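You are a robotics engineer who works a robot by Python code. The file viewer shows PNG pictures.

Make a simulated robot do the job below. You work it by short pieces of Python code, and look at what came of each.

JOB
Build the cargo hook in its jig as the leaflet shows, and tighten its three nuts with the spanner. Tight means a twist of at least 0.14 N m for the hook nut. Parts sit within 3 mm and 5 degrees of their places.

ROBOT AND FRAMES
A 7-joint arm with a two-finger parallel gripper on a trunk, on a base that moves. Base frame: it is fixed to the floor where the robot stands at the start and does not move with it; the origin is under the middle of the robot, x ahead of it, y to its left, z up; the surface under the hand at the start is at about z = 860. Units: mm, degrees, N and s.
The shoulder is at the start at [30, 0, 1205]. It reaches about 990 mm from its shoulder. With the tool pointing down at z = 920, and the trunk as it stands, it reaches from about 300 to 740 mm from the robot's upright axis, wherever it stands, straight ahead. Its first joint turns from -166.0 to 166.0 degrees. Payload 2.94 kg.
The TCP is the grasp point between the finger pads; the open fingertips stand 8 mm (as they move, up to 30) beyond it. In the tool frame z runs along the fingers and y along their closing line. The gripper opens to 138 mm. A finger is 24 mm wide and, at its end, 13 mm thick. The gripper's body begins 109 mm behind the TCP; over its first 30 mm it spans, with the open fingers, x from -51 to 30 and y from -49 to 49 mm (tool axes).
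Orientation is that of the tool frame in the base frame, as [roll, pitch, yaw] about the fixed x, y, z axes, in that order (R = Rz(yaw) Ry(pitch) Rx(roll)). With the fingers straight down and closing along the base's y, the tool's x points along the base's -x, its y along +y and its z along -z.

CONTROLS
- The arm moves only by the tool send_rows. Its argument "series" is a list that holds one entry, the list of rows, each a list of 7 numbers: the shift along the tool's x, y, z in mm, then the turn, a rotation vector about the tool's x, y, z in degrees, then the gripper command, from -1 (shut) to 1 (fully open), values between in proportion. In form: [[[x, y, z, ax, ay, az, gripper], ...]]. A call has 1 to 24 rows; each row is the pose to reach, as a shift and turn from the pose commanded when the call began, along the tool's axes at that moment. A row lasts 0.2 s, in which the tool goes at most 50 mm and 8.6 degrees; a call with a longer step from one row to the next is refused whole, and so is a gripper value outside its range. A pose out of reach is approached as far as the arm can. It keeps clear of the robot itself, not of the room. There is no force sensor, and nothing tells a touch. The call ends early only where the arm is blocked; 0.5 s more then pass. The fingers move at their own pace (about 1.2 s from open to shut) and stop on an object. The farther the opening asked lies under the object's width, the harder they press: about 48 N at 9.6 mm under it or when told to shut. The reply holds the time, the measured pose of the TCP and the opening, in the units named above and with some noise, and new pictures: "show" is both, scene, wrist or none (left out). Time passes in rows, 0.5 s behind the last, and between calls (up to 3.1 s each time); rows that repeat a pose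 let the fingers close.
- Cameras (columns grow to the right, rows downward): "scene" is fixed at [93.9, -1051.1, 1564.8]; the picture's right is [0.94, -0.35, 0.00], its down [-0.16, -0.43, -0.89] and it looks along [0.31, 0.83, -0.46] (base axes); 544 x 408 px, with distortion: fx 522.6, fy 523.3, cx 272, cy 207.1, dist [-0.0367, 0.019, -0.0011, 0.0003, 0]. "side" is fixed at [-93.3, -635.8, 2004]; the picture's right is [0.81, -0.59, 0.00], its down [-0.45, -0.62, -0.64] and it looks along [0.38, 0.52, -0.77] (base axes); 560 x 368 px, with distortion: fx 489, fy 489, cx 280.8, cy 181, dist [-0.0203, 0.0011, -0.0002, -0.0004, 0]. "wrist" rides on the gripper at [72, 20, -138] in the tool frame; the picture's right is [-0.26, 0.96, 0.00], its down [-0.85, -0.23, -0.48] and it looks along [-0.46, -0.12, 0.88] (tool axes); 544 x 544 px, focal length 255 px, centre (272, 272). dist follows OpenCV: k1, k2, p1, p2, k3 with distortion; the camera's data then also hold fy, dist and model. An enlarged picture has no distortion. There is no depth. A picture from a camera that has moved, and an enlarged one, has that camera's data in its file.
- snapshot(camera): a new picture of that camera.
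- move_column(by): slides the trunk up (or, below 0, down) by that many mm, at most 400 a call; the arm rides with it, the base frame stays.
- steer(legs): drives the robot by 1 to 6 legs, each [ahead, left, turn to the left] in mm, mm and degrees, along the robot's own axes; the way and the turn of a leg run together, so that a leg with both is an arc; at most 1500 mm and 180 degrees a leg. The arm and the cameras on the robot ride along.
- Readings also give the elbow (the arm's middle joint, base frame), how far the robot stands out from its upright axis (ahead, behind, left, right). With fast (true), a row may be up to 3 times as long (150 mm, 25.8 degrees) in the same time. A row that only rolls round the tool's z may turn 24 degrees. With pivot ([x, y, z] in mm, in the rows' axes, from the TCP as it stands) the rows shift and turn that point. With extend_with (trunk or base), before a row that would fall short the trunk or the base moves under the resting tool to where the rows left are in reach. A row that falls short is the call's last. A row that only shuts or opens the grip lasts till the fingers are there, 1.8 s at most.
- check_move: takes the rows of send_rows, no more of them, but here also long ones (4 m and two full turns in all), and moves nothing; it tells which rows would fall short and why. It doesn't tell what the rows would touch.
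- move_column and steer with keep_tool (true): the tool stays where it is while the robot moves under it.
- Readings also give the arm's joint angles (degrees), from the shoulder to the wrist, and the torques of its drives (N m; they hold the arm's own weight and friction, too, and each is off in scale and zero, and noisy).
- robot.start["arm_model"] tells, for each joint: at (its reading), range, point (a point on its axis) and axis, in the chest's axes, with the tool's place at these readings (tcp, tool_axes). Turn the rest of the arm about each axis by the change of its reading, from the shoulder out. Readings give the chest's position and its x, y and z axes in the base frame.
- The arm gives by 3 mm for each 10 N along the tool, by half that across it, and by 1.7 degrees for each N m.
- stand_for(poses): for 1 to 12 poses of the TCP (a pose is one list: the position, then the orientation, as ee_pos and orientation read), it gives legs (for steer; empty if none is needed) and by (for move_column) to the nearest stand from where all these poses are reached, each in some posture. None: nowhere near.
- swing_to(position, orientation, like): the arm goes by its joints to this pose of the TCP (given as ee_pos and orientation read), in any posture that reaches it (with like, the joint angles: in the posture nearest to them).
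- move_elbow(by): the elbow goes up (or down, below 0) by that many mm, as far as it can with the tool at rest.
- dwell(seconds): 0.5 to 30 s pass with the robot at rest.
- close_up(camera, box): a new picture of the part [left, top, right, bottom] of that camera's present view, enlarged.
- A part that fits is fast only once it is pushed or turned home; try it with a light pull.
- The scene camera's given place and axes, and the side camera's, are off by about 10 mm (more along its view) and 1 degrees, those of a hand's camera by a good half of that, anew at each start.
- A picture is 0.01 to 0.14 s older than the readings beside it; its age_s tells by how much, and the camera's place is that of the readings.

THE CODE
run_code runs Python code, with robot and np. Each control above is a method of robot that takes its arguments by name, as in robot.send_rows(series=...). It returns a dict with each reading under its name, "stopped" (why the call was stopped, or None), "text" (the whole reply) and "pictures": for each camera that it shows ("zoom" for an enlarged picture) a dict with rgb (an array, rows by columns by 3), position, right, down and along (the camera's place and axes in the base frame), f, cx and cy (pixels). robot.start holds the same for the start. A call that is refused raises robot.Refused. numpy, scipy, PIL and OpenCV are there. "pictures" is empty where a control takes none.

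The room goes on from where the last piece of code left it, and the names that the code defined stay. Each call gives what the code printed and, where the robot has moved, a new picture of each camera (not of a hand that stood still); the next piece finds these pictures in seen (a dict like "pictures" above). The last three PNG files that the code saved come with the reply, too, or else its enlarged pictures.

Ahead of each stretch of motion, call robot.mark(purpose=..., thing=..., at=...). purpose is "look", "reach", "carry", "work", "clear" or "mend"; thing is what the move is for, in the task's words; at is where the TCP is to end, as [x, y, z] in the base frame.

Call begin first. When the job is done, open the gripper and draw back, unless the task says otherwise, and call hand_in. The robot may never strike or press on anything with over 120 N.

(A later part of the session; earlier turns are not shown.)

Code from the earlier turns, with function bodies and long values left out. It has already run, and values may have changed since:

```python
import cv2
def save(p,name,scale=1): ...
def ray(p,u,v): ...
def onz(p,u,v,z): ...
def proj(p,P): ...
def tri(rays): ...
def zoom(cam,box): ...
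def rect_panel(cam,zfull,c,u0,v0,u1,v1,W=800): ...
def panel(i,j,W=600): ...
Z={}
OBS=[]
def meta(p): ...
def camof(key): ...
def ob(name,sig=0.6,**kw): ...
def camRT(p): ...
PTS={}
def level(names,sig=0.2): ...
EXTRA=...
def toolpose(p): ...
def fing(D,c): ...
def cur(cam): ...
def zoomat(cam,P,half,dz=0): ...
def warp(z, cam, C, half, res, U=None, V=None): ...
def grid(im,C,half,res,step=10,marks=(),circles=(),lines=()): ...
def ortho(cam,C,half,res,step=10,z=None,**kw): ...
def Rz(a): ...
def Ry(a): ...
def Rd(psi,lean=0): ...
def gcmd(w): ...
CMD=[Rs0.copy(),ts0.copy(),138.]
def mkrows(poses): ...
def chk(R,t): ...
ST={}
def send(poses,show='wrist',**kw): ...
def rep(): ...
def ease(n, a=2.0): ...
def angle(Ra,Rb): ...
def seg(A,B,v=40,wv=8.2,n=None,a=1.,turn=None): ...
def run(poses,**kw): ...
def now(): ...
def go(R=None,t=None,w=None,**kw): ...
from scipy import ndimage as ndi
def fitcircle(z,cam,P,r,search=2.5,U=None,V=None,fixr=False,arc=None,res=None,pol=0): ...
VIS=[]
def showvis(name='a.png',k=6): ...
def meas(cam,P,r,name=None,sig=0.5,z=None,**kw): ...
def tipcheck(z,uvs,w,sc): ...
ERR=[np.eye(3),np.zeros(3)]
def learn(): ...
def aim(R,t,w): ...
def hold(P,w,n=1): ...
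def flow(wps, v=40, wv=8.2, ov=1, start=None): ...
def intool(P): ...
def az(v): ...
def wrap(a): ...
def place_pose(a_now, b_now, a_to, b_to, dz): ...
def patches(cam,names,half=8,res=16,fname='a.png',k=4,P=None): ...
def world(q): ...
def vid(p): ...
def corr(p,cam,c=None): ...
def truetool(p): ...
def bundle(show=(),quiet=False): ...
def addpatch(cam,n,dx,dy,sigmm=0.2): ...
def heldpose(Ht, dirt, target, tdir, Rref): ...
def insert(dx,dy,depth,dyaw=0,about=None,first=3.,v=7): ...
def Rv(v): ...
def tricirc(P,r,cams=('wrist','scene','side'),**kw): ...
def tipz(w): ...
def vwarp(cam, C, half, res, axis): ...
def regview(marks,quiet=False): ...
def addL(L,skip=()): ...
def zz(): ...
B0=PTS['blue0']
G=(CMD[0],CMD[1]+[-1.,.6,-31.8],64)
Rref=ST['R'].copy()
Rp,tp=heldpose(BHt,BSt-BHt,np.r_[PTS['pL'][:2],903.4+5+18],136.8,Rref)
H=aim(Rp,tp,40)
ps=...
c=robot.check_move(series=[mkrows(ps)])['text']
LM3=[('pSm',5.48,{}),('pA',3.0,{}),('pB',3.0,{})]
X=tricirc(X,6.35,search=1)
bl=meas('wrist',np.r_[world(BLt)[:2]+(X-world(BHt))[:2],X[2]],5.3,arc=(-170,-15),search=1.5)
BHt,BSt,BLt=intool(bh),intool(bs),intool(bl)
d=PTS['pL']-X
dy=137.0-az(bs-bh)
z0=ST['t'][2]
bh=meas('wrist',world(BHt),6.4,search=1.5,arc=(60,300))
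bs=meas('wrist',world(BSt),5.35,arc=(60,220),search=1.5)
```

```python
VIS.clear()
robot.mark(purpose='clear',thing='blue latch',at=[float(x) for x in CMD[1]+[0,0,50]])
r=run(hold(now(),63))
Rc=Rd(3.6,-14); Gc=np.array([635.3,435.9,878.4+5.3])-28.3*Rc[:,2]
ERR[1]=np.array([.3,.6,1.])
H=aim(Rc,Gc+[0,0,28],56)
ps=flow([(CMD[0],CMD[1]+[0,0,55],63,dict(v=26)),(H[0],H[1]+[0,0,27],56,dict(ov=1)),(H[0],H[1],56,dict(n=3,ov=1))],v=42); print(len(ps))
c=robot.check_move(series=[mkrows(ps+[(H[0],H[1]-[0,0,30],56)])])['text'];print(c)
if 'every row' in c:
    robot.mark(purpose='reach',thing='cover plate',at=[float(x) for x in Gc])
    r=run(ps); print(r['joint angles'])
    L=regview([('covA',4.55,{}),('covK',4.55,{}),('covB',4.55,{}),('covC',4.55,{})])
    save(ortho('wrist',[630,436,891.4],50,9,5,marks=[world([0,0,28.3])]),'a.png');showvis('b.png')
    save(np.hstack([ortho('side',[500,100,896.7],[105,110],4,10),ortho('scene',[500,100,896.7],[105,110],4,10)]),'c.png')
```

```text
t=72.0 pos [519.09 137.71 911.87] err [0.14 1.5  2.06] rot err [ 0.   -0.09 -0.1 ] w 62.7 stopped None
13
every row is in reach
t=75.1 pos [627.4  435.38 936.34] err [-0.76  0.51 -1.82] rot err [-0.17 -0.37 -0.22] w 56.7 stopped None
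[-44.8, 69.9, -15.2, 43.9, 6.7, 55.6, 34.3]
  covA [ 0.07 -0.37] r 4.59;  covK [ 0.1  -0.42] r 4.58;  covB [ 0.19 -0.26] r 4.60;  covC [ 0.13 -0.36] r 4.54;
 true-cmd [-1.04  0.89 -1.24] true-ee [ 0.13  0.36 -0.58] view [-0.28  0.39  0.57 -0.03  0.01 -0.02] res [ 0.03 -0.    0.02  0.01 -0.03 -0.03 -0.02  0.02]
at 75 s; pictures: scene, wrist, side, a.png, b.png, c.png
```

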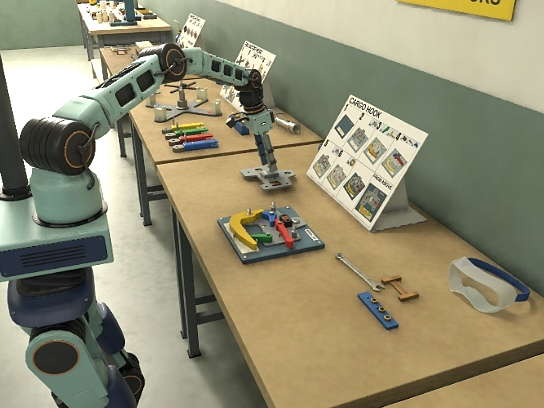

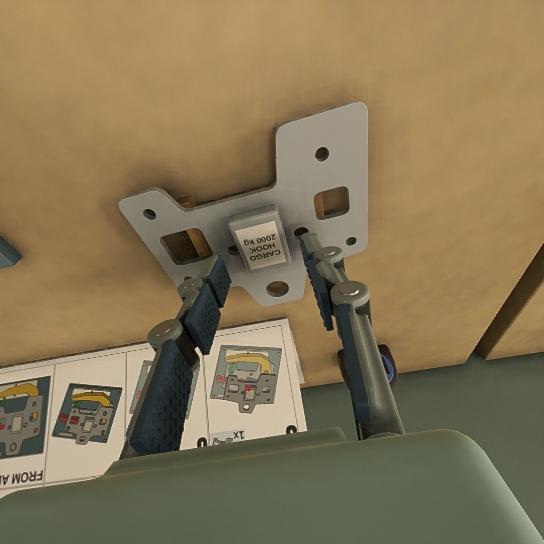

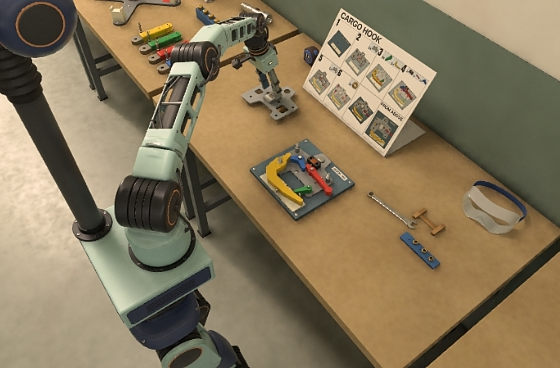

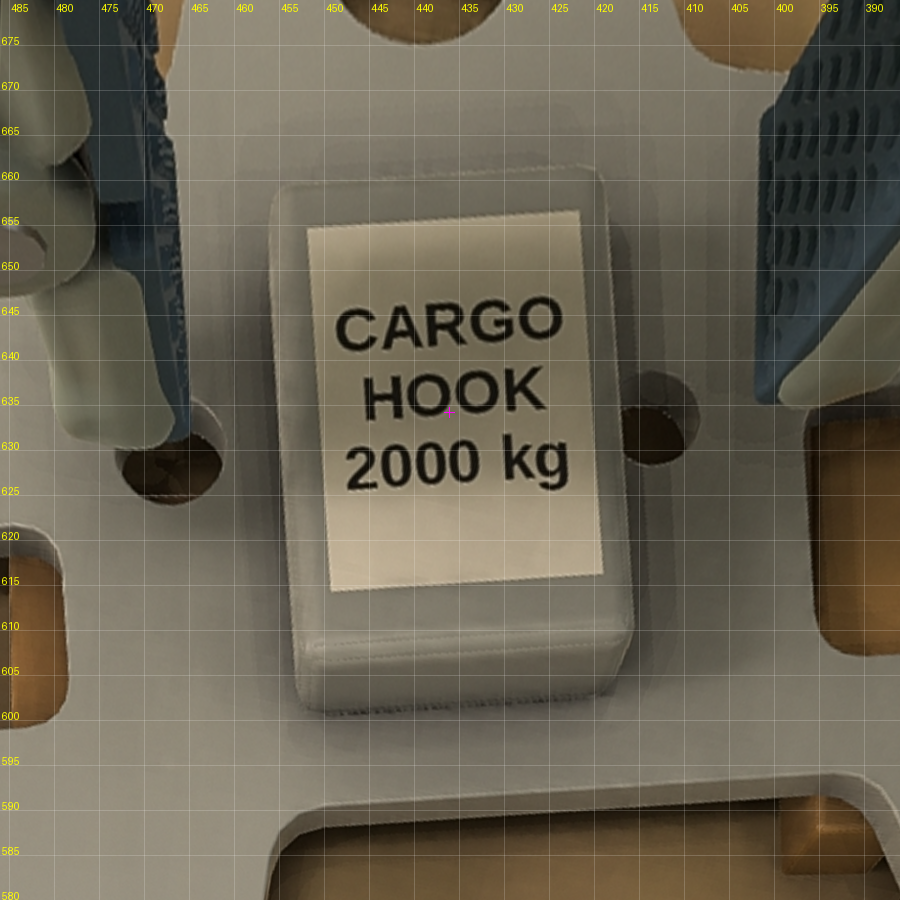

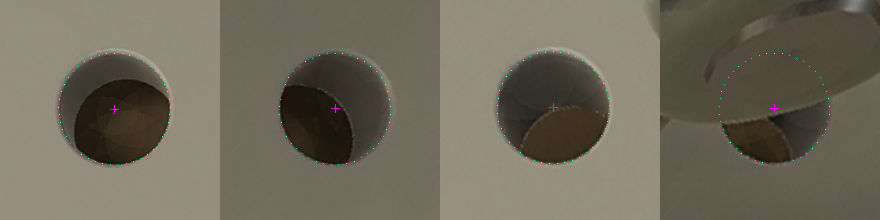

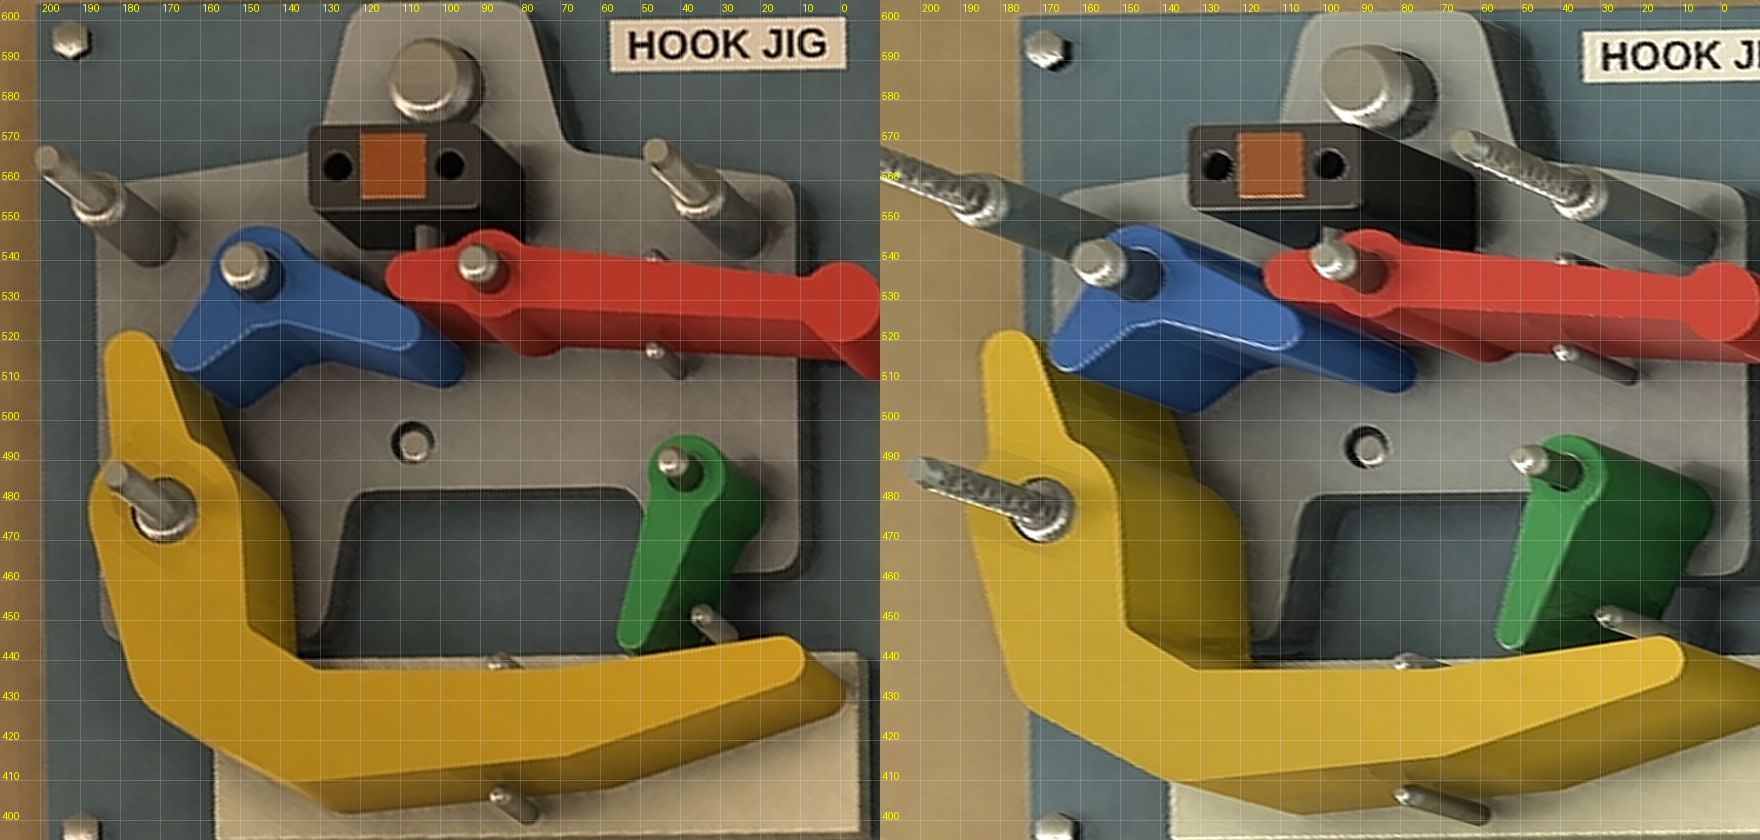

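```python
addL(L,skip=('covC',))
for n in ['pA','pB','pC']:
    for c in ('side','scene'): meas(c,PTS[n],3.0,n,search=.75,sig=.4 if c=='scene' else .3,arc=(-30,150) if c=='scene' else None,fixr=True)
showvis('b.png')
bundle(show=['pA','pB','pC','pK','covA','covB','covC','covK'],quiet=True)
for a,b in [('A','B'),('A','C'),('B','C'),('A','K')]: print(a,b,np.linalg.norm((PTS['p'+a]-PTS['p'+b])[:2]).round(2),np.linalg.norm(PTS['cov'+a]-PTS['cov'+b]).round(2))
G=(Rv([.1,.2,.3])@CMD[0],CMD[1]+[1.5,.2,-26.2],50)
r=run(seg(now(),G,v=15)+hold(G,22))
L=regview([])
cs={n:meas('wrist',PTS[n],4.55,search=3) for n in['covA','covK','covB']}
print(np.linalg.norm(cs['covA']-cs['covK']),np.linalg.norm(cs['covA']-cs['covB']))
for n in['covA','covK','covC']: meas('side',PTS[n],4.55,search=3)
showvis('a.png')
```

```text
side pA [477.29 168.46 914.06] r 3.00 shift [0.   0.07]
scene pA [477.05 168.27 914.06] r 3.00 shift [-0.23 -0.12]
side pB [555.09 185.3  914.19] r 3.00 shift [ 0.05 -0.03]
scene pB [554.61 184.59 914.19] r 3.00 shift [-0.43 -0.73]
side pC [556.77  35.46 914.12] r 3.00 shift [-0.27  0.01]
scene pC [556.72  35.18 914.12] r 3.00 shift [-0.32 -0.26]
wrist [ 3.6  -5.96 -4.48 -0.3   0.74 -0.52] sd [0.4  0.74 1.22 0.09 0.1  0.08]
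rms/sig 0.42
pA [477.32 168.47 913.9 ] [0.4 0.4 1.5]
pB [555.17 185.38 913.89] [0.4 0.4 1.5]
pC [557.04  35.53 913.93] [0.5 0.5 1.5]
pK [487.24  38.75 903.2 ] [0.4 0.5 1.5]
covA [579.79 488.1  878.55] [0.5 0.5 1.5]
covB [656.59 509.17 878.55] [0.6 0.6 1.5]
covC [666.34 359.49 878.54] [0.5 0.6 1.5]
covK [596.24 359.03 878.52] [0.4 0.4 1.5]
A B 79.66 79.64
A C 155.01 155.01
B C 149.86 149.99
A K 130.11 130.11
t=76.5 pos [630.41 435.34 911.49] err [ 0.75  0.27 -0.47] rot err [-0.14 -0.07  0.02] w 37.9 stopped None

 true-cmd [ 0.4  -0.32  0.17] true-ee [ 0.27  0.45 -0.27] view [-0.34 -0.58  0.63  0.    0.    0.  ] res []
wrist None [579.39 487.55 878.55] r 4.59 shift [-0.39 -0.55]
wrist None [596.11 358.51 878.52] r 4.57 shift [-0.13 -0.52]
wrist None [656.12 508.77 878.55] r 4.60 shift [-0.46 -0.39]
130.11247127829836 79.61236985484771
side None [579.57 488.53 878.55] r 4.55 shift [-0.21  0.44]
side None [596.26 359.47 878.52] r 4.57 shift [0.02 0.44]
side None [666.4  360.18 878.54] r 4.55 shift [0.07 0.69]
at 77 s; pictures: scene, wrist, side, b.png, a.png
```

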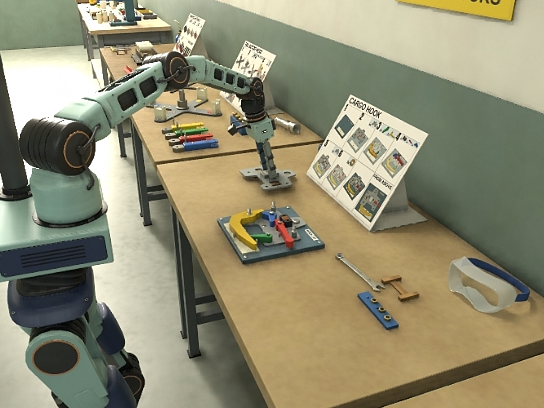

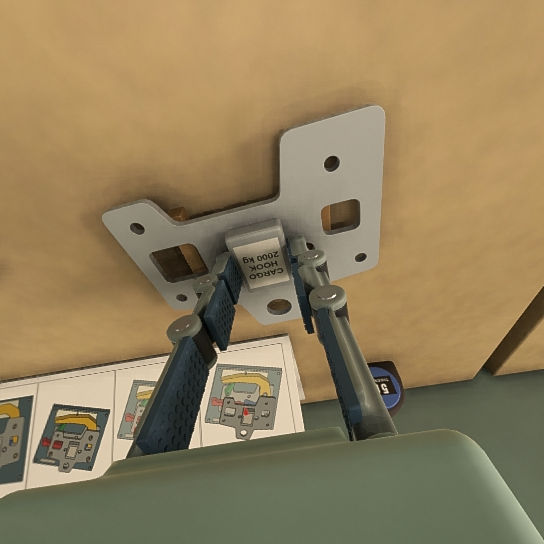

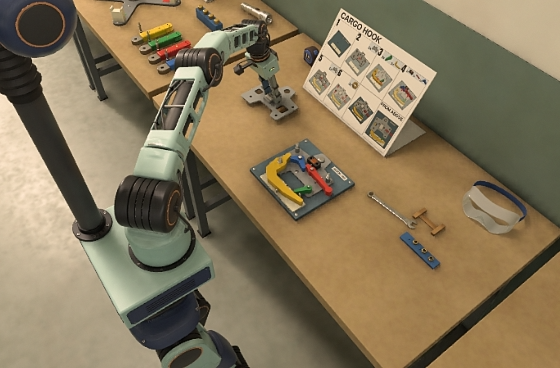

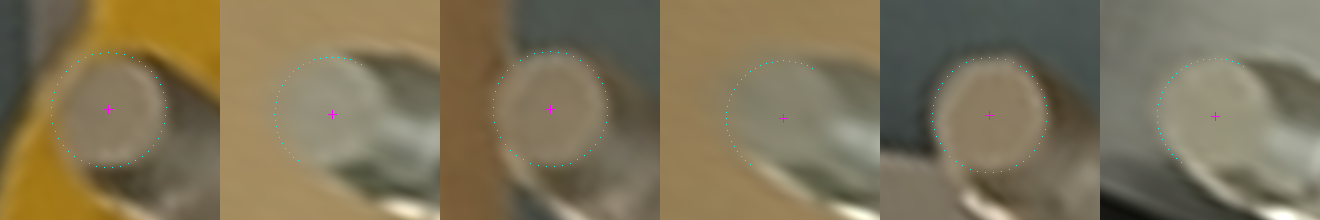

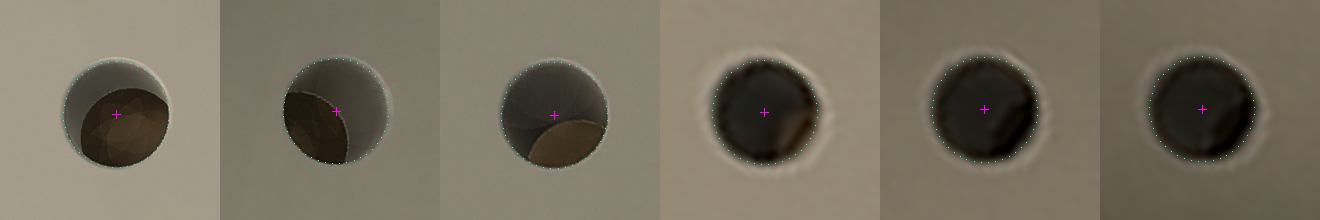

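```python
cs['covC']=meas('wrist',PTS['covC'],4.55,search=2);VIS.clear()
CT={n[-1]:intool(cs[n]) for n in cs}; Rref=ST['R'].copy()
mt=(CT['A']+CT['B']+CT['C']+CT['K'])/4; mj=sum(PTS['p'+n] for n in 'ABCK')/4
Rp,tp=heldpose(mt,CT['C']-CT['A'],np.r_[mj[:2],914+4.5+6],az(PTS['pC']-PTS['pA']),Rref)
ERR[1]=np.array([0,.5,1.])
H=aim(Rp,tp,22)
ps=flow([(CMD[0],CMD[1]+[0,0,62],22,dict(v=24)),(H[0],H[1]+[0,0,16],22,dict(ov=1,v=36)),(H[0],H[1],22,dict(v=9,ov=0))]);print(len(ps))
robot.mark(purpose='carry',thing='cover plate',at=[float(x) for x in tp-[0,0,21]])
r=run(ps)
L=regview([])
def coverpose():
    out={}
    for n in 'ABCK': out[n]=tricirc(world(CT[n]),4.55,search=3)
    return out
cv_=coverpose(); showvis('b.png',6)
for n in 'ABCK': print(n,(PTS['p'+n]-cv_[n]).round(2))
```

```text
wrist None [666.16 359.22 878.54] r 4.57 shift [-0.17 -0.27]
16
t=80.2 pos [525.34 111.5  958.96] err [ 0.2  -0.95  1.88] rot err [0.04 0.01 0.02] w 37.9 stopped None

 true-cmd [-0.16 -0.39  1.49] true-ee [ 0.28 -0.44  0.17] view [-0.36  0.56 -0.39  0.    0.    0.  ] res []
tri [477.13 167.59 924.5 ] [0.3, 0.2, 0.1]
tri [553.   183.08 927.45] [0.8, 2.5, 2.9]
tri [556.77  34.55 924.55] [0.3, 0.1, 0.2]
tri [486.78  37.67 924.55] [0.3, 0.1, 0.2]
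A [  0.19   0.89 -10.6 ]
B [  2.17   2.3  -13.56]
C [  0.27   0.98 -10.62]
K [  0.46   1.08 -21.35]
at 80 s; pictures: scene, wrist, side, b.png
```

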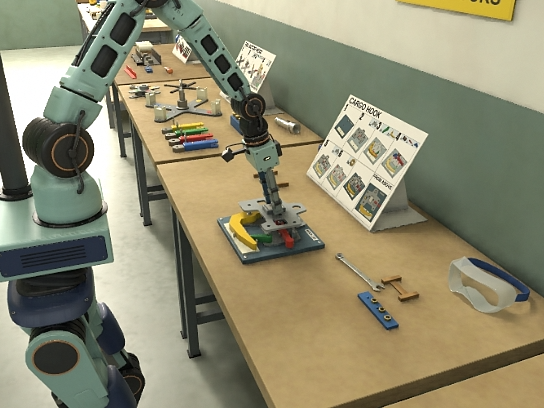

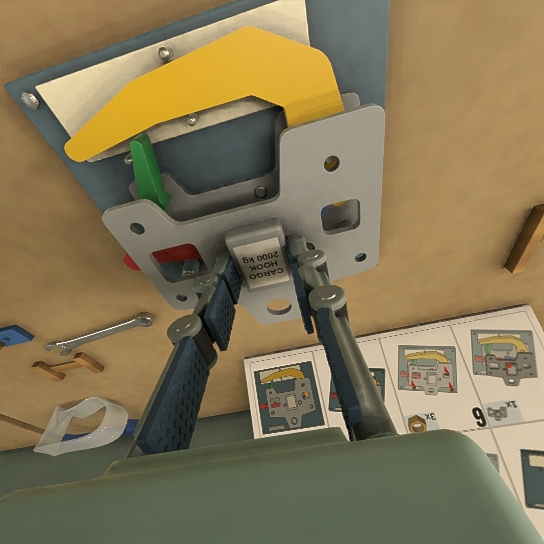

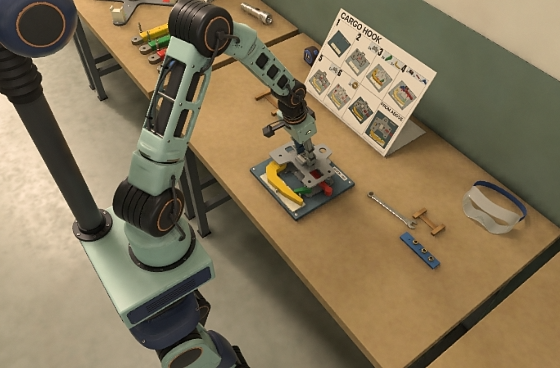

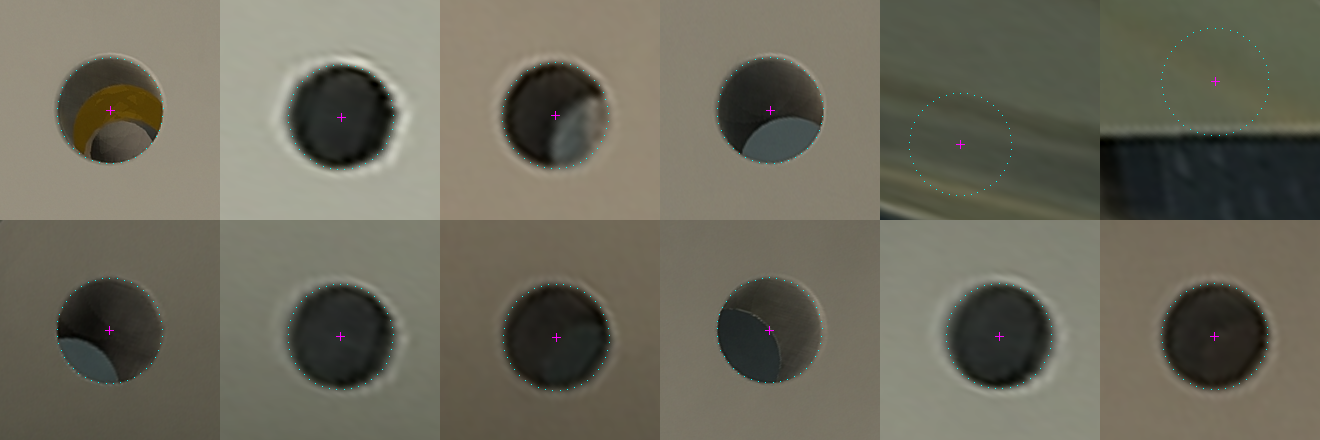

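```python
L=regview([('pSm',5.48,{})])
cv_={n:tricirc(cv_[n],4.55,search=1.5) for n in 'ACK'};VIS.clear()
d=np.mean([PTS['p'+n]-cv_[n] for n in 'ACK'],0); dy=az(PTS['pC']+PTS['pK']-2*PTS['pA'])-az(cv_['C']+cv_['K']-2*cv_['A']); print(d,dy)
assert np.hypot(*d[:2])<1.6
z0=ST['t'][2]
r=insert(d[0],d[1],9,dyaw=dy,about=mj,v=3.5,first=2); print(z0-zz())
if z0-zz()>7:
    r=insert(0,0,13.5,v=5,first=8)
L=regview([])
cv_={n:tricirc(world(CT[n]),4.55,search=2) for n in 'K'};showvis('b.png')
save(zoomat('scene',[520,100,900],80),'a.png',2)
```

```text
pSm [0.42 0.15] r 5.53;
 true-cmd [-0.48 -0.51  1.33] true-ee [-0.03 -0.56  0.02] view [-0.67  0.44 -0.55 -0.01  0.01  0.  ] res [-0.01 -0.01]
tri [477.   167.44 924.52] [0.0, 0.1, 0.1]
tri [556.66  34.45 924.47] [0.1, 0.1, 0.1]
tri [486.61  37.59 924.56] [0.1, 0.1, 0.0]
[  0.44275073   1.08811603 -14.17058418] 0.08124074491631461
t=81.5 pos [525.53 113.75 948.74] err [-0.05  0.2   0.65] rot err [-0.12  0.11 -0.08] w 37.9 stopped None
went down 9.68 of 9 dtq [-0.49 -0.34 -0.04 -0.38 -0.06 -0.24  0.  ]
10.421370743897342
t=82.5 pos [526.44 113.06 938.13] err [ 0.86 -0.49  3.54] rot err [-0.09  0.05 -0.1 ] w 37.9 stopped None
went down 10.61 of 13.5 dtq [-1.11  0.68  0.22  0.66  0.15 -0.71  0.23]

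 true-cmd [ 0.21 -0.41  3.03] true-ee [ 0.5  -0.06  0.22] view [-0.64  0.08 -0.51  0.    0.    0.  ] res []
tri [487.5   38.91 904.09] [0.2, 0.1, 0.1]
at 83 s; pictures: scene, wrist, side, b.png, a.png
```

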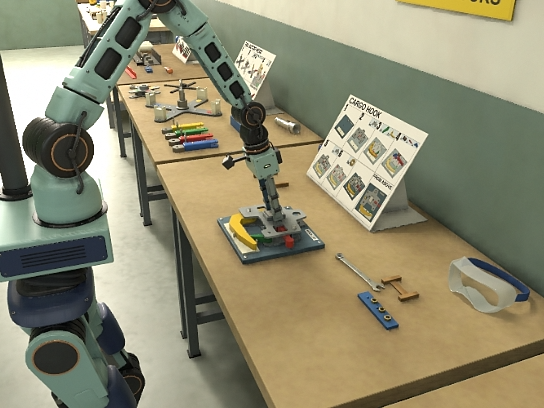

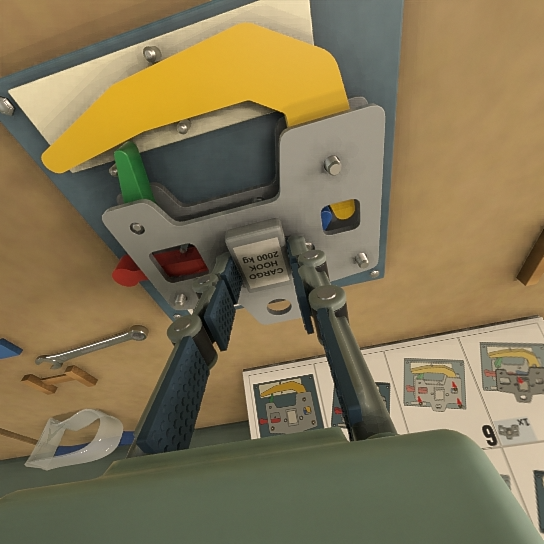

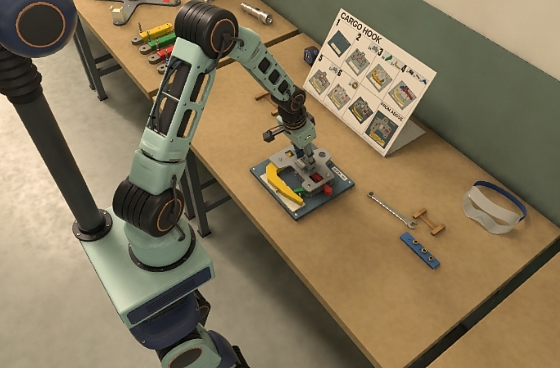

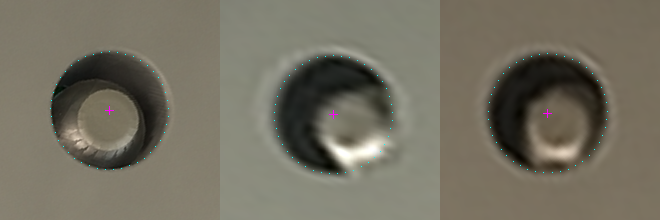

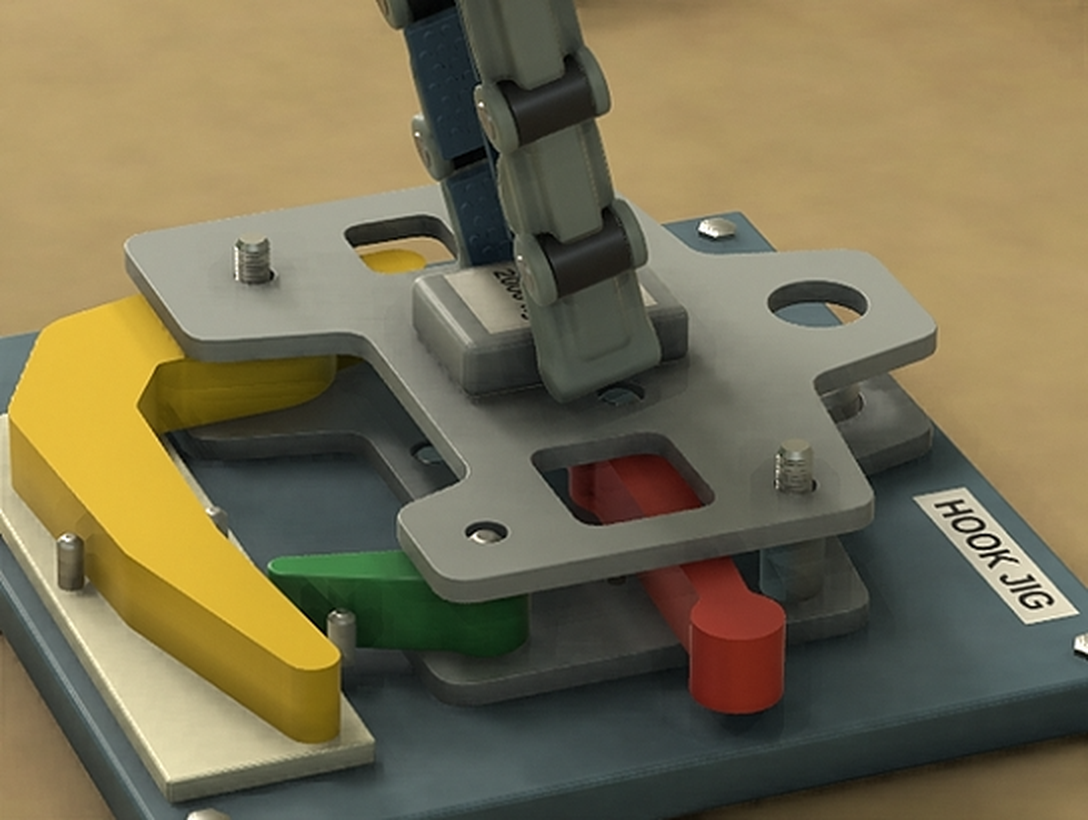

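```python
VIS.clear()
robot.mark(purpose='clear',thing='cover plate',at=[float(x) for x in CMD[1]+[0,0,35]])
r=run(hold(now(),52))
print([PTS[n].round(1) for n in('nut1','nut2','nut3')])
Gn=np.r_[PTS['nut1'][:2],895.]
ERR[1]=np.array([0,.5,1.])
H=aim(Rd(120),Gn+[0,0,25],28)
ps=flow([(CMD[0],CMD[1]+[0,0,36],52,dict(v=20)),(H[0],H[1]+[0,0,32],28,dict(ov=1,wv=8.3)),(H[0],H[1],28,dict(n=3,ov=1))],v=42); print(len(ps))
c=robot.check_move(series=[mkrows(ps)])['text'];print(c)
if 'every row' in c:
    robot.mark(purpose='reach',thing='first nut',at=[float(x) for x in Gn])
    r=run(ps); print(r['joint angles'])
    L=regview([])
    save(zoomat('wrist',[618,-285,868],55),'a.png',2)
    save(ortho('wrist',[617,-287,872.3],[22,60],13,5,marks=[ST['t']]),'b.png')
    save(np.hstack([ortho('side',[520,110,904],[105,110],4,10),ortho('scene',[520,110,904],[105,110],4,10)]),'c.png')
```

```text
t=83.1 pos [527.62 115.35 936.24] err [2.04 1.8  1.65] rot err [ 0.02  0.03 -0.02] w 52.2 stopped None
[array([ 622. , -265.5,  872.5]), array([ 620.8, -298.9,  872.8]), array([ 617.4, -327.8,  873.2])]
19
every row is in reach
t=87.4 pos [ 622.5  -265.37  919.56] err [0.54 0.65 0.56] rot err [ 0.08 -0.15  0.07] w 29.1 stopped None
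[34.8, 63.7, 21.8, 60.4, -22.6, 59.6, -132.9]

 true-cmd [-0.14 -0.17  1.15] true-ee [ 0.52  0.62 -0.25] view [-0.68 -0.81  0.59  0.    0.    0.  ] res []
at 87 s; pictures: scene, wrist, side, a.png, b.png, c.png
```

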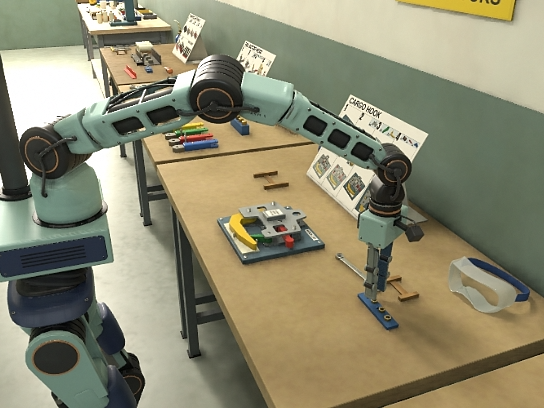

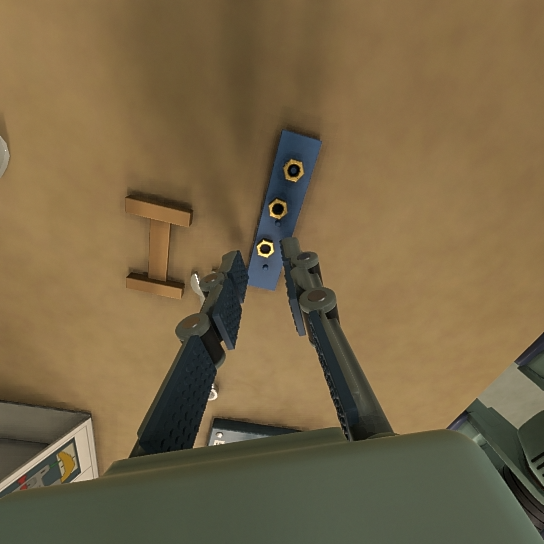

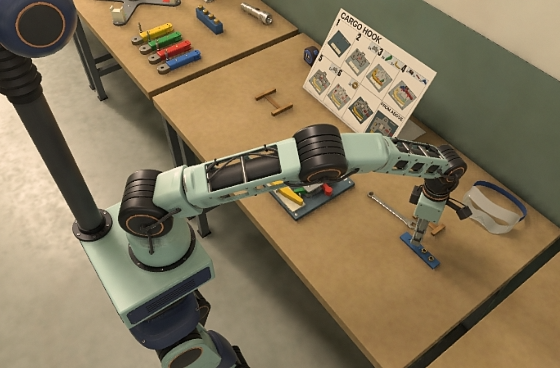

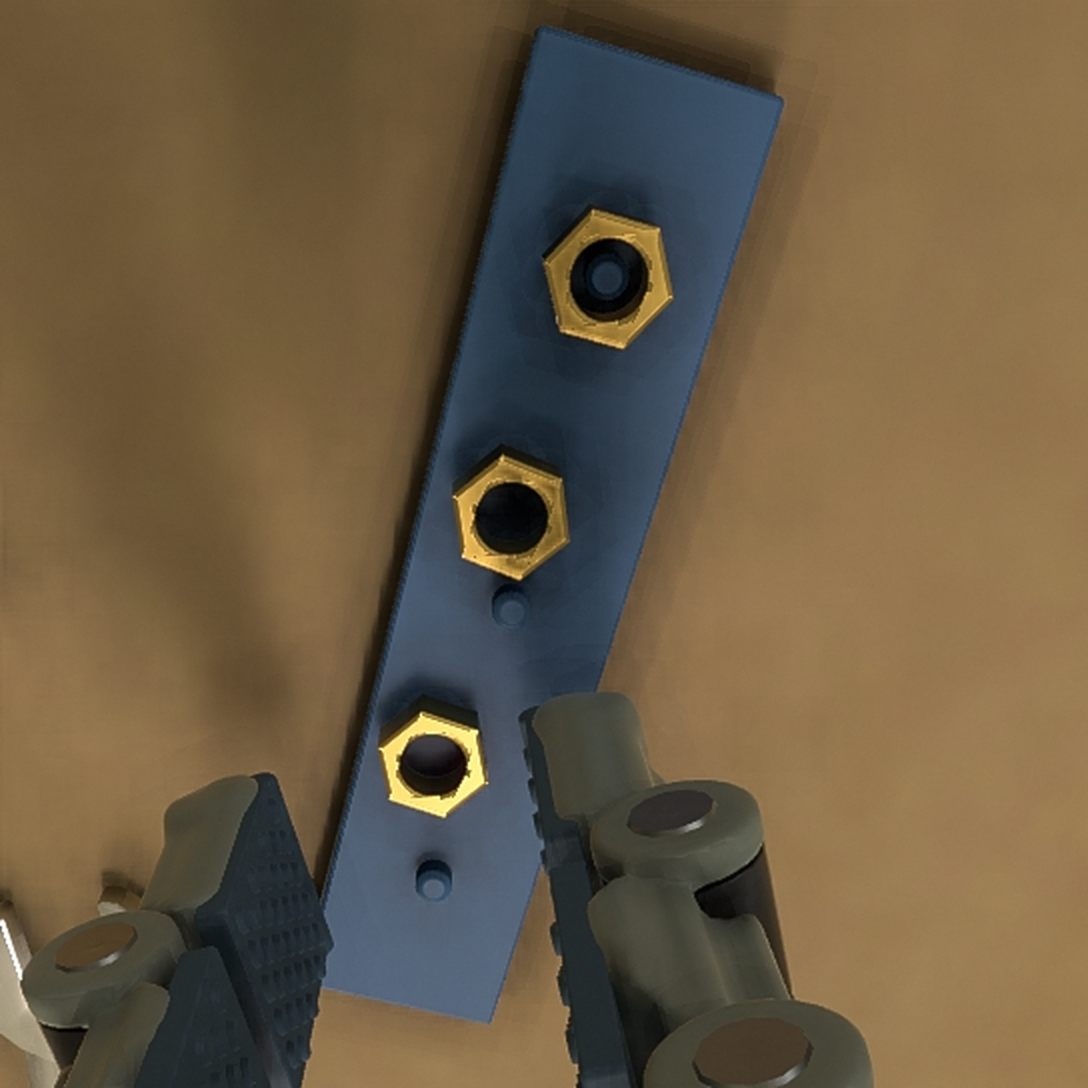

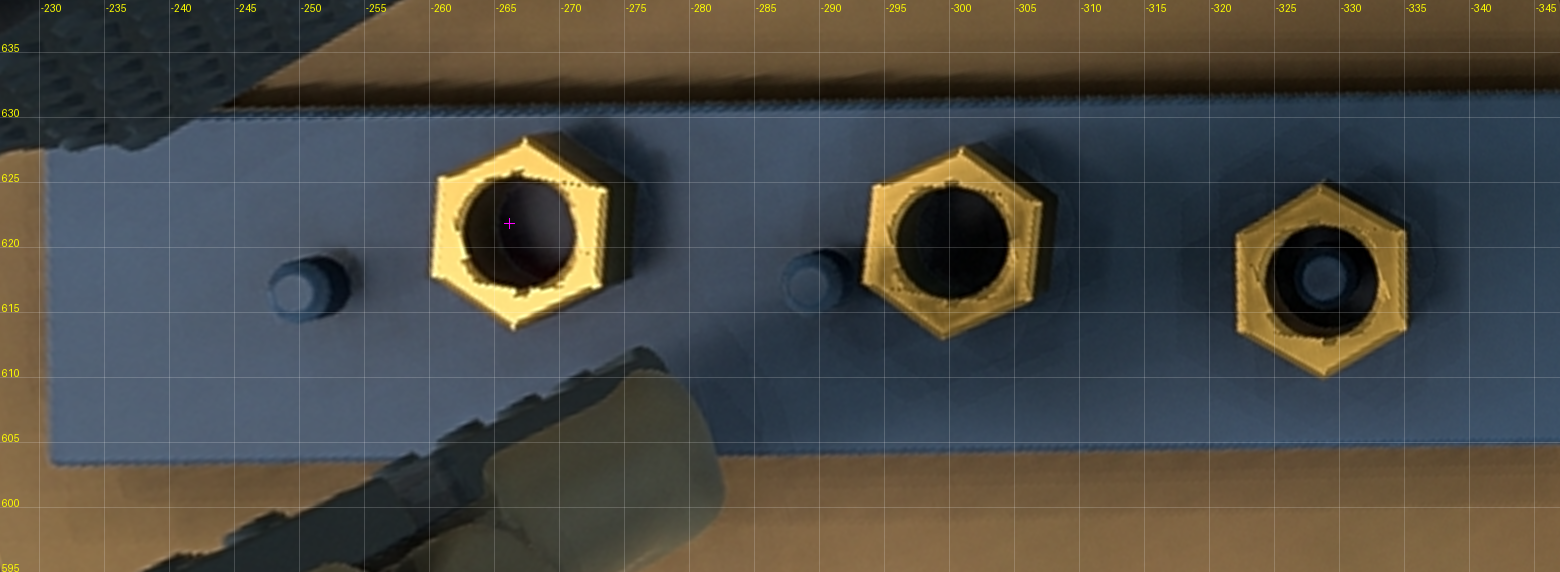

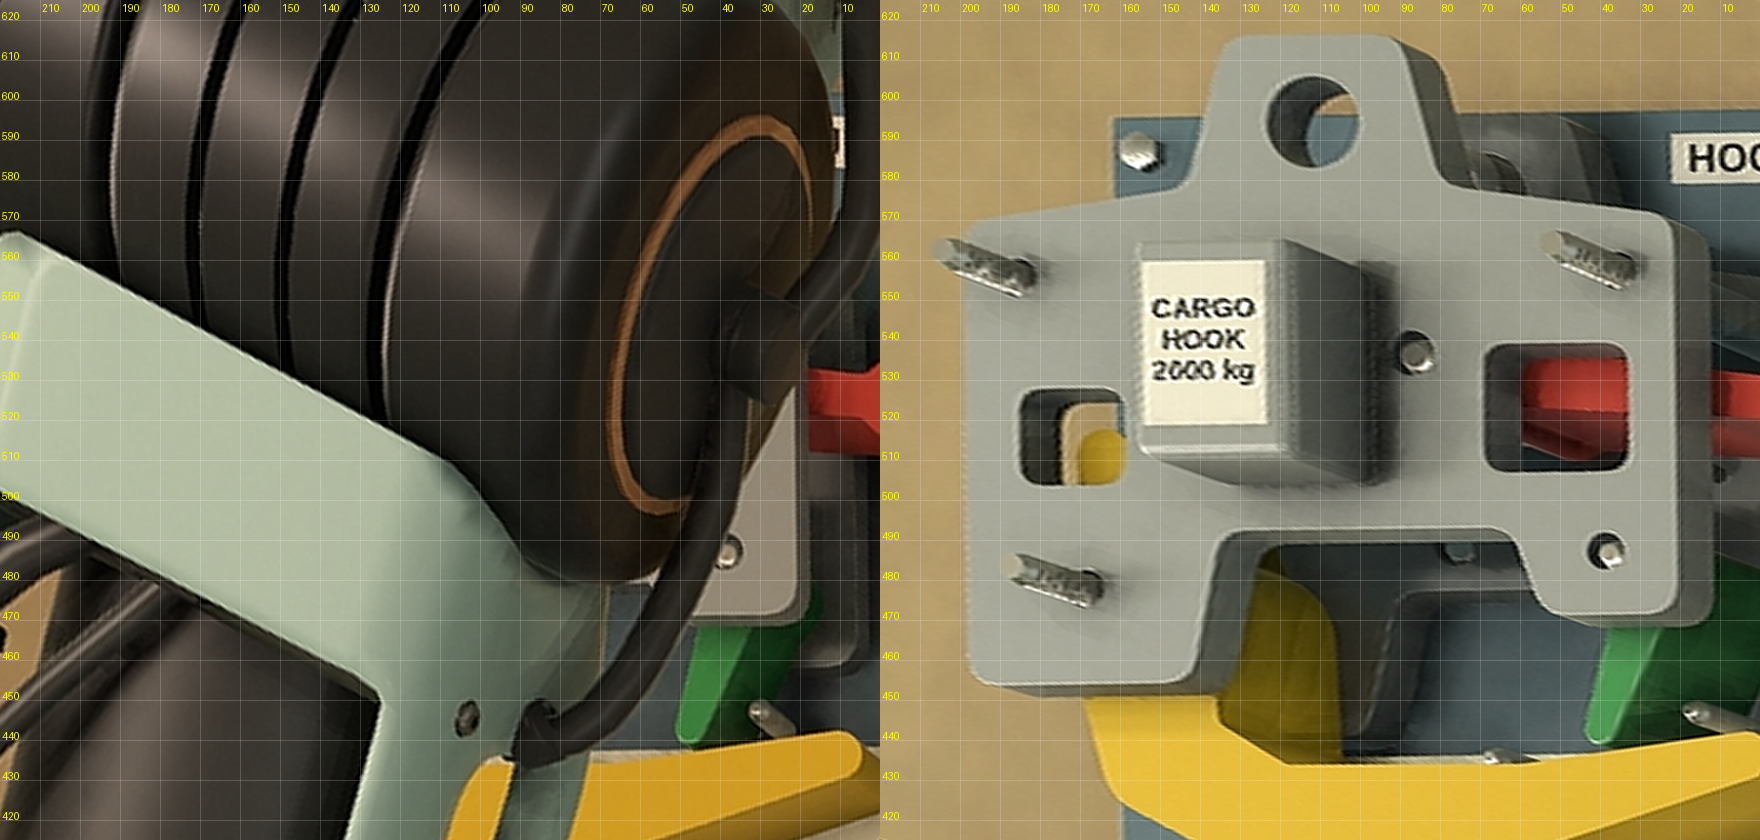

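```python
from scipy.optimize import minimize
def fithex(cam,P,search=1.5,z=None,th0=None,AF=12.9,dth=30,vis=True,mask=None):
    P=np.array(P,float); z=zoomat(cam,P,14) if z is None else z; half=11;res=10
    im=warp(z,cam,P,half,res); f=ndi.gaussian_filter(im.astype(float),(1.,1.,0)); gold=f[...,0]+f[...,1]-1.6*f[...,2]
    gy,gx=np.gradient(gold); c0=(im.shape[0]-1)/2; s=np.linspace(-2.8,2.8,9)
    def score(x):
        a=np.radians(x[2]+60*np.arange(6))[:,None]   # flats' normals
        X=x[0]+AF/2*np.cos(a)-s*np.sin(a);Y=x[1]+AF/2*np.sin(a)+s*np.cos(a)
        u=c0-Y*res;v=c0-X*res
        g=ndi.map_coordinates(gx,[v,u],order=1)*np.sin(a)+ndi.map_coordinates(gy,[v,u],order=1)*np.cos(a)
        return np.sqrt(np.maximum(g,0)+.05).sum()
    g=np.arange(-search,search+.01,.25); ths=np.arange(0,60,3.) if th0 is None else th0+np.arange(-dth,dth+.1,3.)
    b=max(((score((a,c,t)),a,c,t) for a in g for c in g for t in ths))
    x=minimize(lambda x:-score(x),b[1:],method='Nelder-Mead',options=dict(initial_simplex=np.array(b[1:])+np.vstack([[0,0,0],np.diag([.15,.15,1.5])]))).x
    a=np.radians(x[2]+30+60*np.arange(7));R_=AF/np.sqrt(3)
    for i in range(6): cv2.circle(im,(int(round(c0-(x[1]+R_*np.sin(a[i]))*res)),int(round(c0-(x[0]+R_*np.cos(a[i]))*res))),1,(0,255,255),-1)
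    VIS.append(im); return P+[x[0],x[1],0],x[2]%60
def trihex(P,cams=('wrist','scene','side'),**kw):
    rs=[];th=[]
    for c in cams:
        z=zoomat(c,P,14);Q,t=fithex(c,P,z=z,**kw);o=corr(z,c)['position'];rs.append((o,(Q-o)/np.linalg.norm(Q-o)));th.append(round(t,1))
    X,e=tri(rs);print('hex',X.round(2),e,th);return X,th[0]
for n in('nut3','nut2'):
    for c in('wrist','scene','side'): meas(c,PTS[n],4.3,search=1.5)
    X=tricirc(PTS[n],4.3,search=1.5)
VIS.clear()
for n in('nut1','nut2','nut3'): print(n,fithex('wrist',np.r_[PTS[n][:2],872.3]))
showvis('b.png')
# strip and pegs from the first pictures
for nm,a,b in [('strip corner',(639,830),(808,762)),('strip corner2',(750,799),(864,717)),('strip bottom',(641,855),(809,770)),('peg1',(457,535),(628,533)),('peg2',(547,634),(709,610))]:
    print(nm,*tri([ray(corr(Z['sc_r'],'scene'),a[0]/2.2+.15,a[1]/2.2+.45),ray(corr(Z['si_r'],'side'),b[0]/2.2+.15,b[1]/2.2+.45)]))
save(np.hstack([vwarp('scene',[617.4,-327.8,866],[12,14],25,[-.82,.57,0]),vwarp('scene',[619,-294,866],[12,14],25,[-.82,.57,0])]),'a.png')
```

```text
wrist None [ 617.4  -328.77  873.25] r 4.36 shift [-0.02 -1.02]
scene None [ 617.71 -327.79  873.25] r 4.31 shift [ 0.3  -0.04]
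side None [ 617.72 -327.65  873.25] r 4.31 shift [0.31 0.1 ]
tri [ 617.35 -328.33  873.81] [0.5, 0.1, 0.5]
wrist None [ 620.37 -300.4   872.79] r 4.36 shift [-0.45 -1.55]
scene None [ 621.19 -298.94  872.79] r 4.28 shift [ 0.37 -0.09]
side None [ 620.98 -299.27  872.79] r 4.30 shift [ 0.16 -0.42]
tri [ 620.36 -300.06  873.71] [0.6, 0.1, 0.5]
nut1 (array([ 621.11027188, -266.98665069,  872.3       ]), np.float64(25.736323082688465))
nut2 (array([ 620.30006813, -300.29124686,  872.3       ]), np.float64(23.849334380914573))
nut3 (array([ 617.34673469, -328.65486419,  872.3       ]), np.float64(30.906252906334302))
strip corner [ 602.79886367 -350.119447    866.40438182] [0.3, 0.3]
strip corner2 [ 631.89235382 -348.92776033  866.0002456 ] [0.1, 0.1]
strip bottom [ 604.05033548 -350.93985991  860.1178581 ] [0.2, 0.2]
peg1 [ 616.44774409 -247.60256468  869.96362635] [0.1, 0.1]
peg2 [ 616.74172103 -287.735544    870.20191318] [0.0, 0.0]
at 87 s; pictures: b.png, a.png
```

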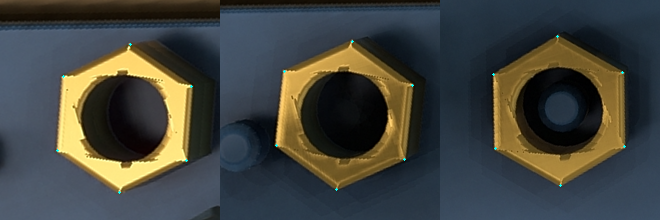

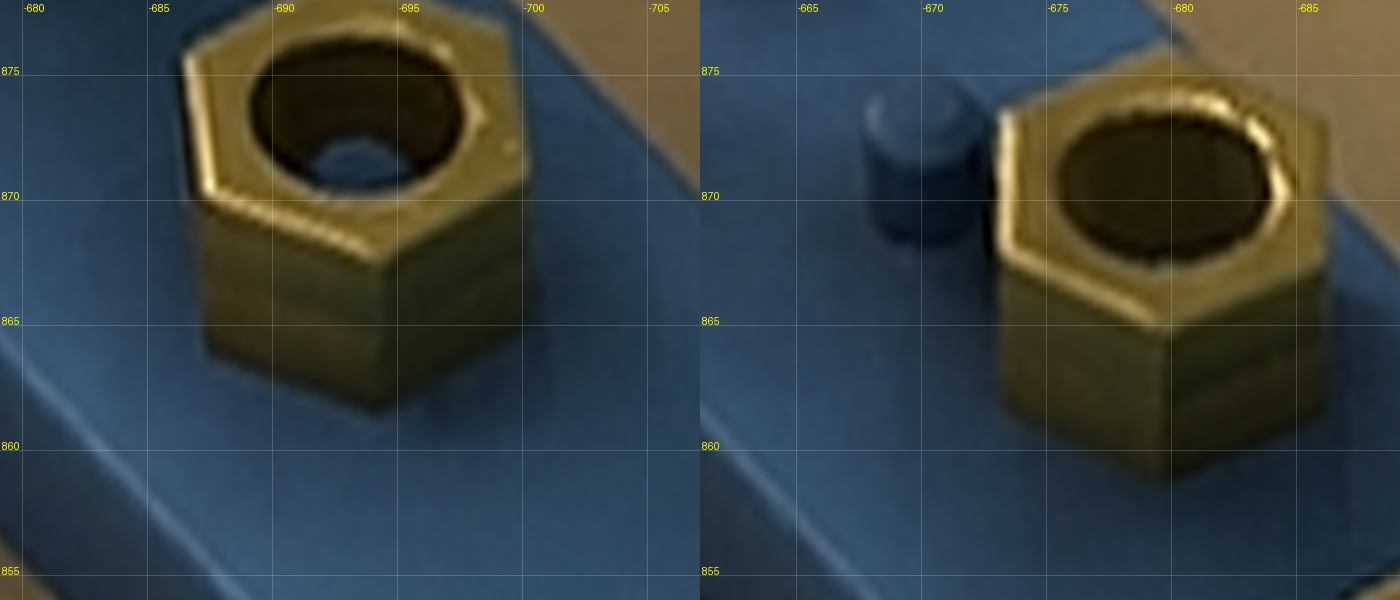

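```python
OBS[:]=[o for o in OBS if o[2] not in('nut1','nut2','nut3')]
for n in('nut1','nut2','nut3'):
    PTS[n][2]=873.
    meas('wrist',PTS[n]+[-.4,-1.1,0],4.35,n,search=1)
    if n=='nut1': meas('scene',PTS[n],4.3,n,z=Z['sc_r'],sig=.25,search=1);meas('side',PTS[n],4.3,n,z=Z['si_r'],sig=.25,search=1)
    else: meas('scene',PTS[n],4.3,n,sig=.25,search=1);meas('side',PTS[n],4.3,n,sig=.25,search=1)
EXTRA.append(level(['nut1','nut2','nut3'],.1))
bundle(show=['nut1','nut2','nut3','pA'],quiet=True);VIS.clear()
ST['R'],ST['t']=truetool(ST['pic']); print(ST['t'],ST['r']['ee_pos'],CMD[1])
ztrue=.6*ST['t'][2]+.4*ST['r']['ee_pos'][2]
N1,th=fithex('wrist',PTS['nut1'],search=.5);print(N1,th,intool(N1))
def psi_of(R): return az(-R[:,0])
dpsi=wrap((th+90-psi_of(ST['R'])+30)%60-30)
d=N1-ST['t']; dz=PTS['nut1'][2]-6.5+1.3+28.1-ztrue; print(d,dpsi,dz)
G=(Rz(dpsi)@CMD[0],CMD[1]+[d[0],d[1],dz],22)
r=run(seg(now(),G,v=12)+hold(G,2))
L=regview([('nut2',4.35,{}),('nut3',4.35,{})])
N1,th=fithex('wrist',PTS['nut1'],search=1.5);c1=meas('wrist',PTS['nut1'],4.35);print(N1,th,intool(N1),intool(c1),psi_of(ST['R']))
showvis('b.png');save(zoomat('wrist',N1,20),'a.png',1.6)
```

```text
wrist nut1 [ 621.18 -267.23  873.  ] r 4.39 shift [-0.38 -0.62]
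scene nut1 [ 621.64 -266.13  873.  ] r 4.25 shift [-0.32 -0.62]
side nut1 [ 621.64 -266.13  873.  ] r 4.24 shift [-0.32 -0.61]
wrist nut2 [ 620.39 -300.45  873.  ] r 4.36 shift [-0.02 -0.5 ]
scene nut2 [ 620.86 -299.29  873.  ] r 4.27 shift [ 0.04 -0.44]
side nut2 [ 620.86 -299.32  873.  ] r 4.30 shift [ 0.04 -0.46]
wrist nut3 [ 617.38 -328.75  873.  ] r 4.37 shift [0.37 0.11]
scene nut3 [ 617.83 -327.53  873.  ] r 4.31 shift [0.42 0.22]
side nut3 [ 617.86 -327.62  873.  ] r 4.32 shift [0.45 0.13]
wrist [ 3.58 -5.96 -4.47 -0.3   0.74 -0.53] sd [0.39 0.74 1.22 0.09 0.09 0.07]
rms/sig 0.42
nut1 [ 621.77 -266.31  872.87] [0.6 0.6 1.5]
nut2 [ 620.99 -299.5   872.88] [0.6 0.6 1.5]
nut3 [ 617.97 -327.78  872.88] [0.6 0.6 1.5]
pA [477.36 168.44 913.78] [0.3 0.4 1.5]
[ 622.40069517 -265.2100945   919.83832556] [621.3, -266.8, 920.4] [ 621.96208726 -266.01267252  919.        ]
[ 621.74756366 -266.35935404  872.87453833] 25.458433683028474 [ 0.66587857  1.28324927 46.96013806]
[ -0.65313151  -1.14925955 -46.96378723] -4.601035397011145 -24.28845700743034
t=89.1 pos [ 620.17 -266.41  896.97] err [-1.14  0.75  2.26] rot err [0.04 0.06 0.13] w 13.1 stopped None
  nut2 [-1.74  0.73] r 4.36;  nut3 [-1.76  0.68] r 4.38;
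 true-cmd [-0.65 -0.1   1.27] true-ee [ 2.46 -0.46  0.09] view [ 0.49 -0.85 -0.98 -0.   -0.01  0.04] res [-0.01 -0.01 -0.01 -0.02]
wrist None [ 620.59 -266.65  872.87] r 4.54 shift [-1.18 -0.34]
[ 619.96422369 -266.79240405  872.87453833] 24.204489727838947 [-0.70190499  0.4121512  23.11261139] [-0.55864874 -0.21475313 23.11217325] 115.57050179293854
at 89 s; pictures: scene, wrist, side, b.png, a.png
```

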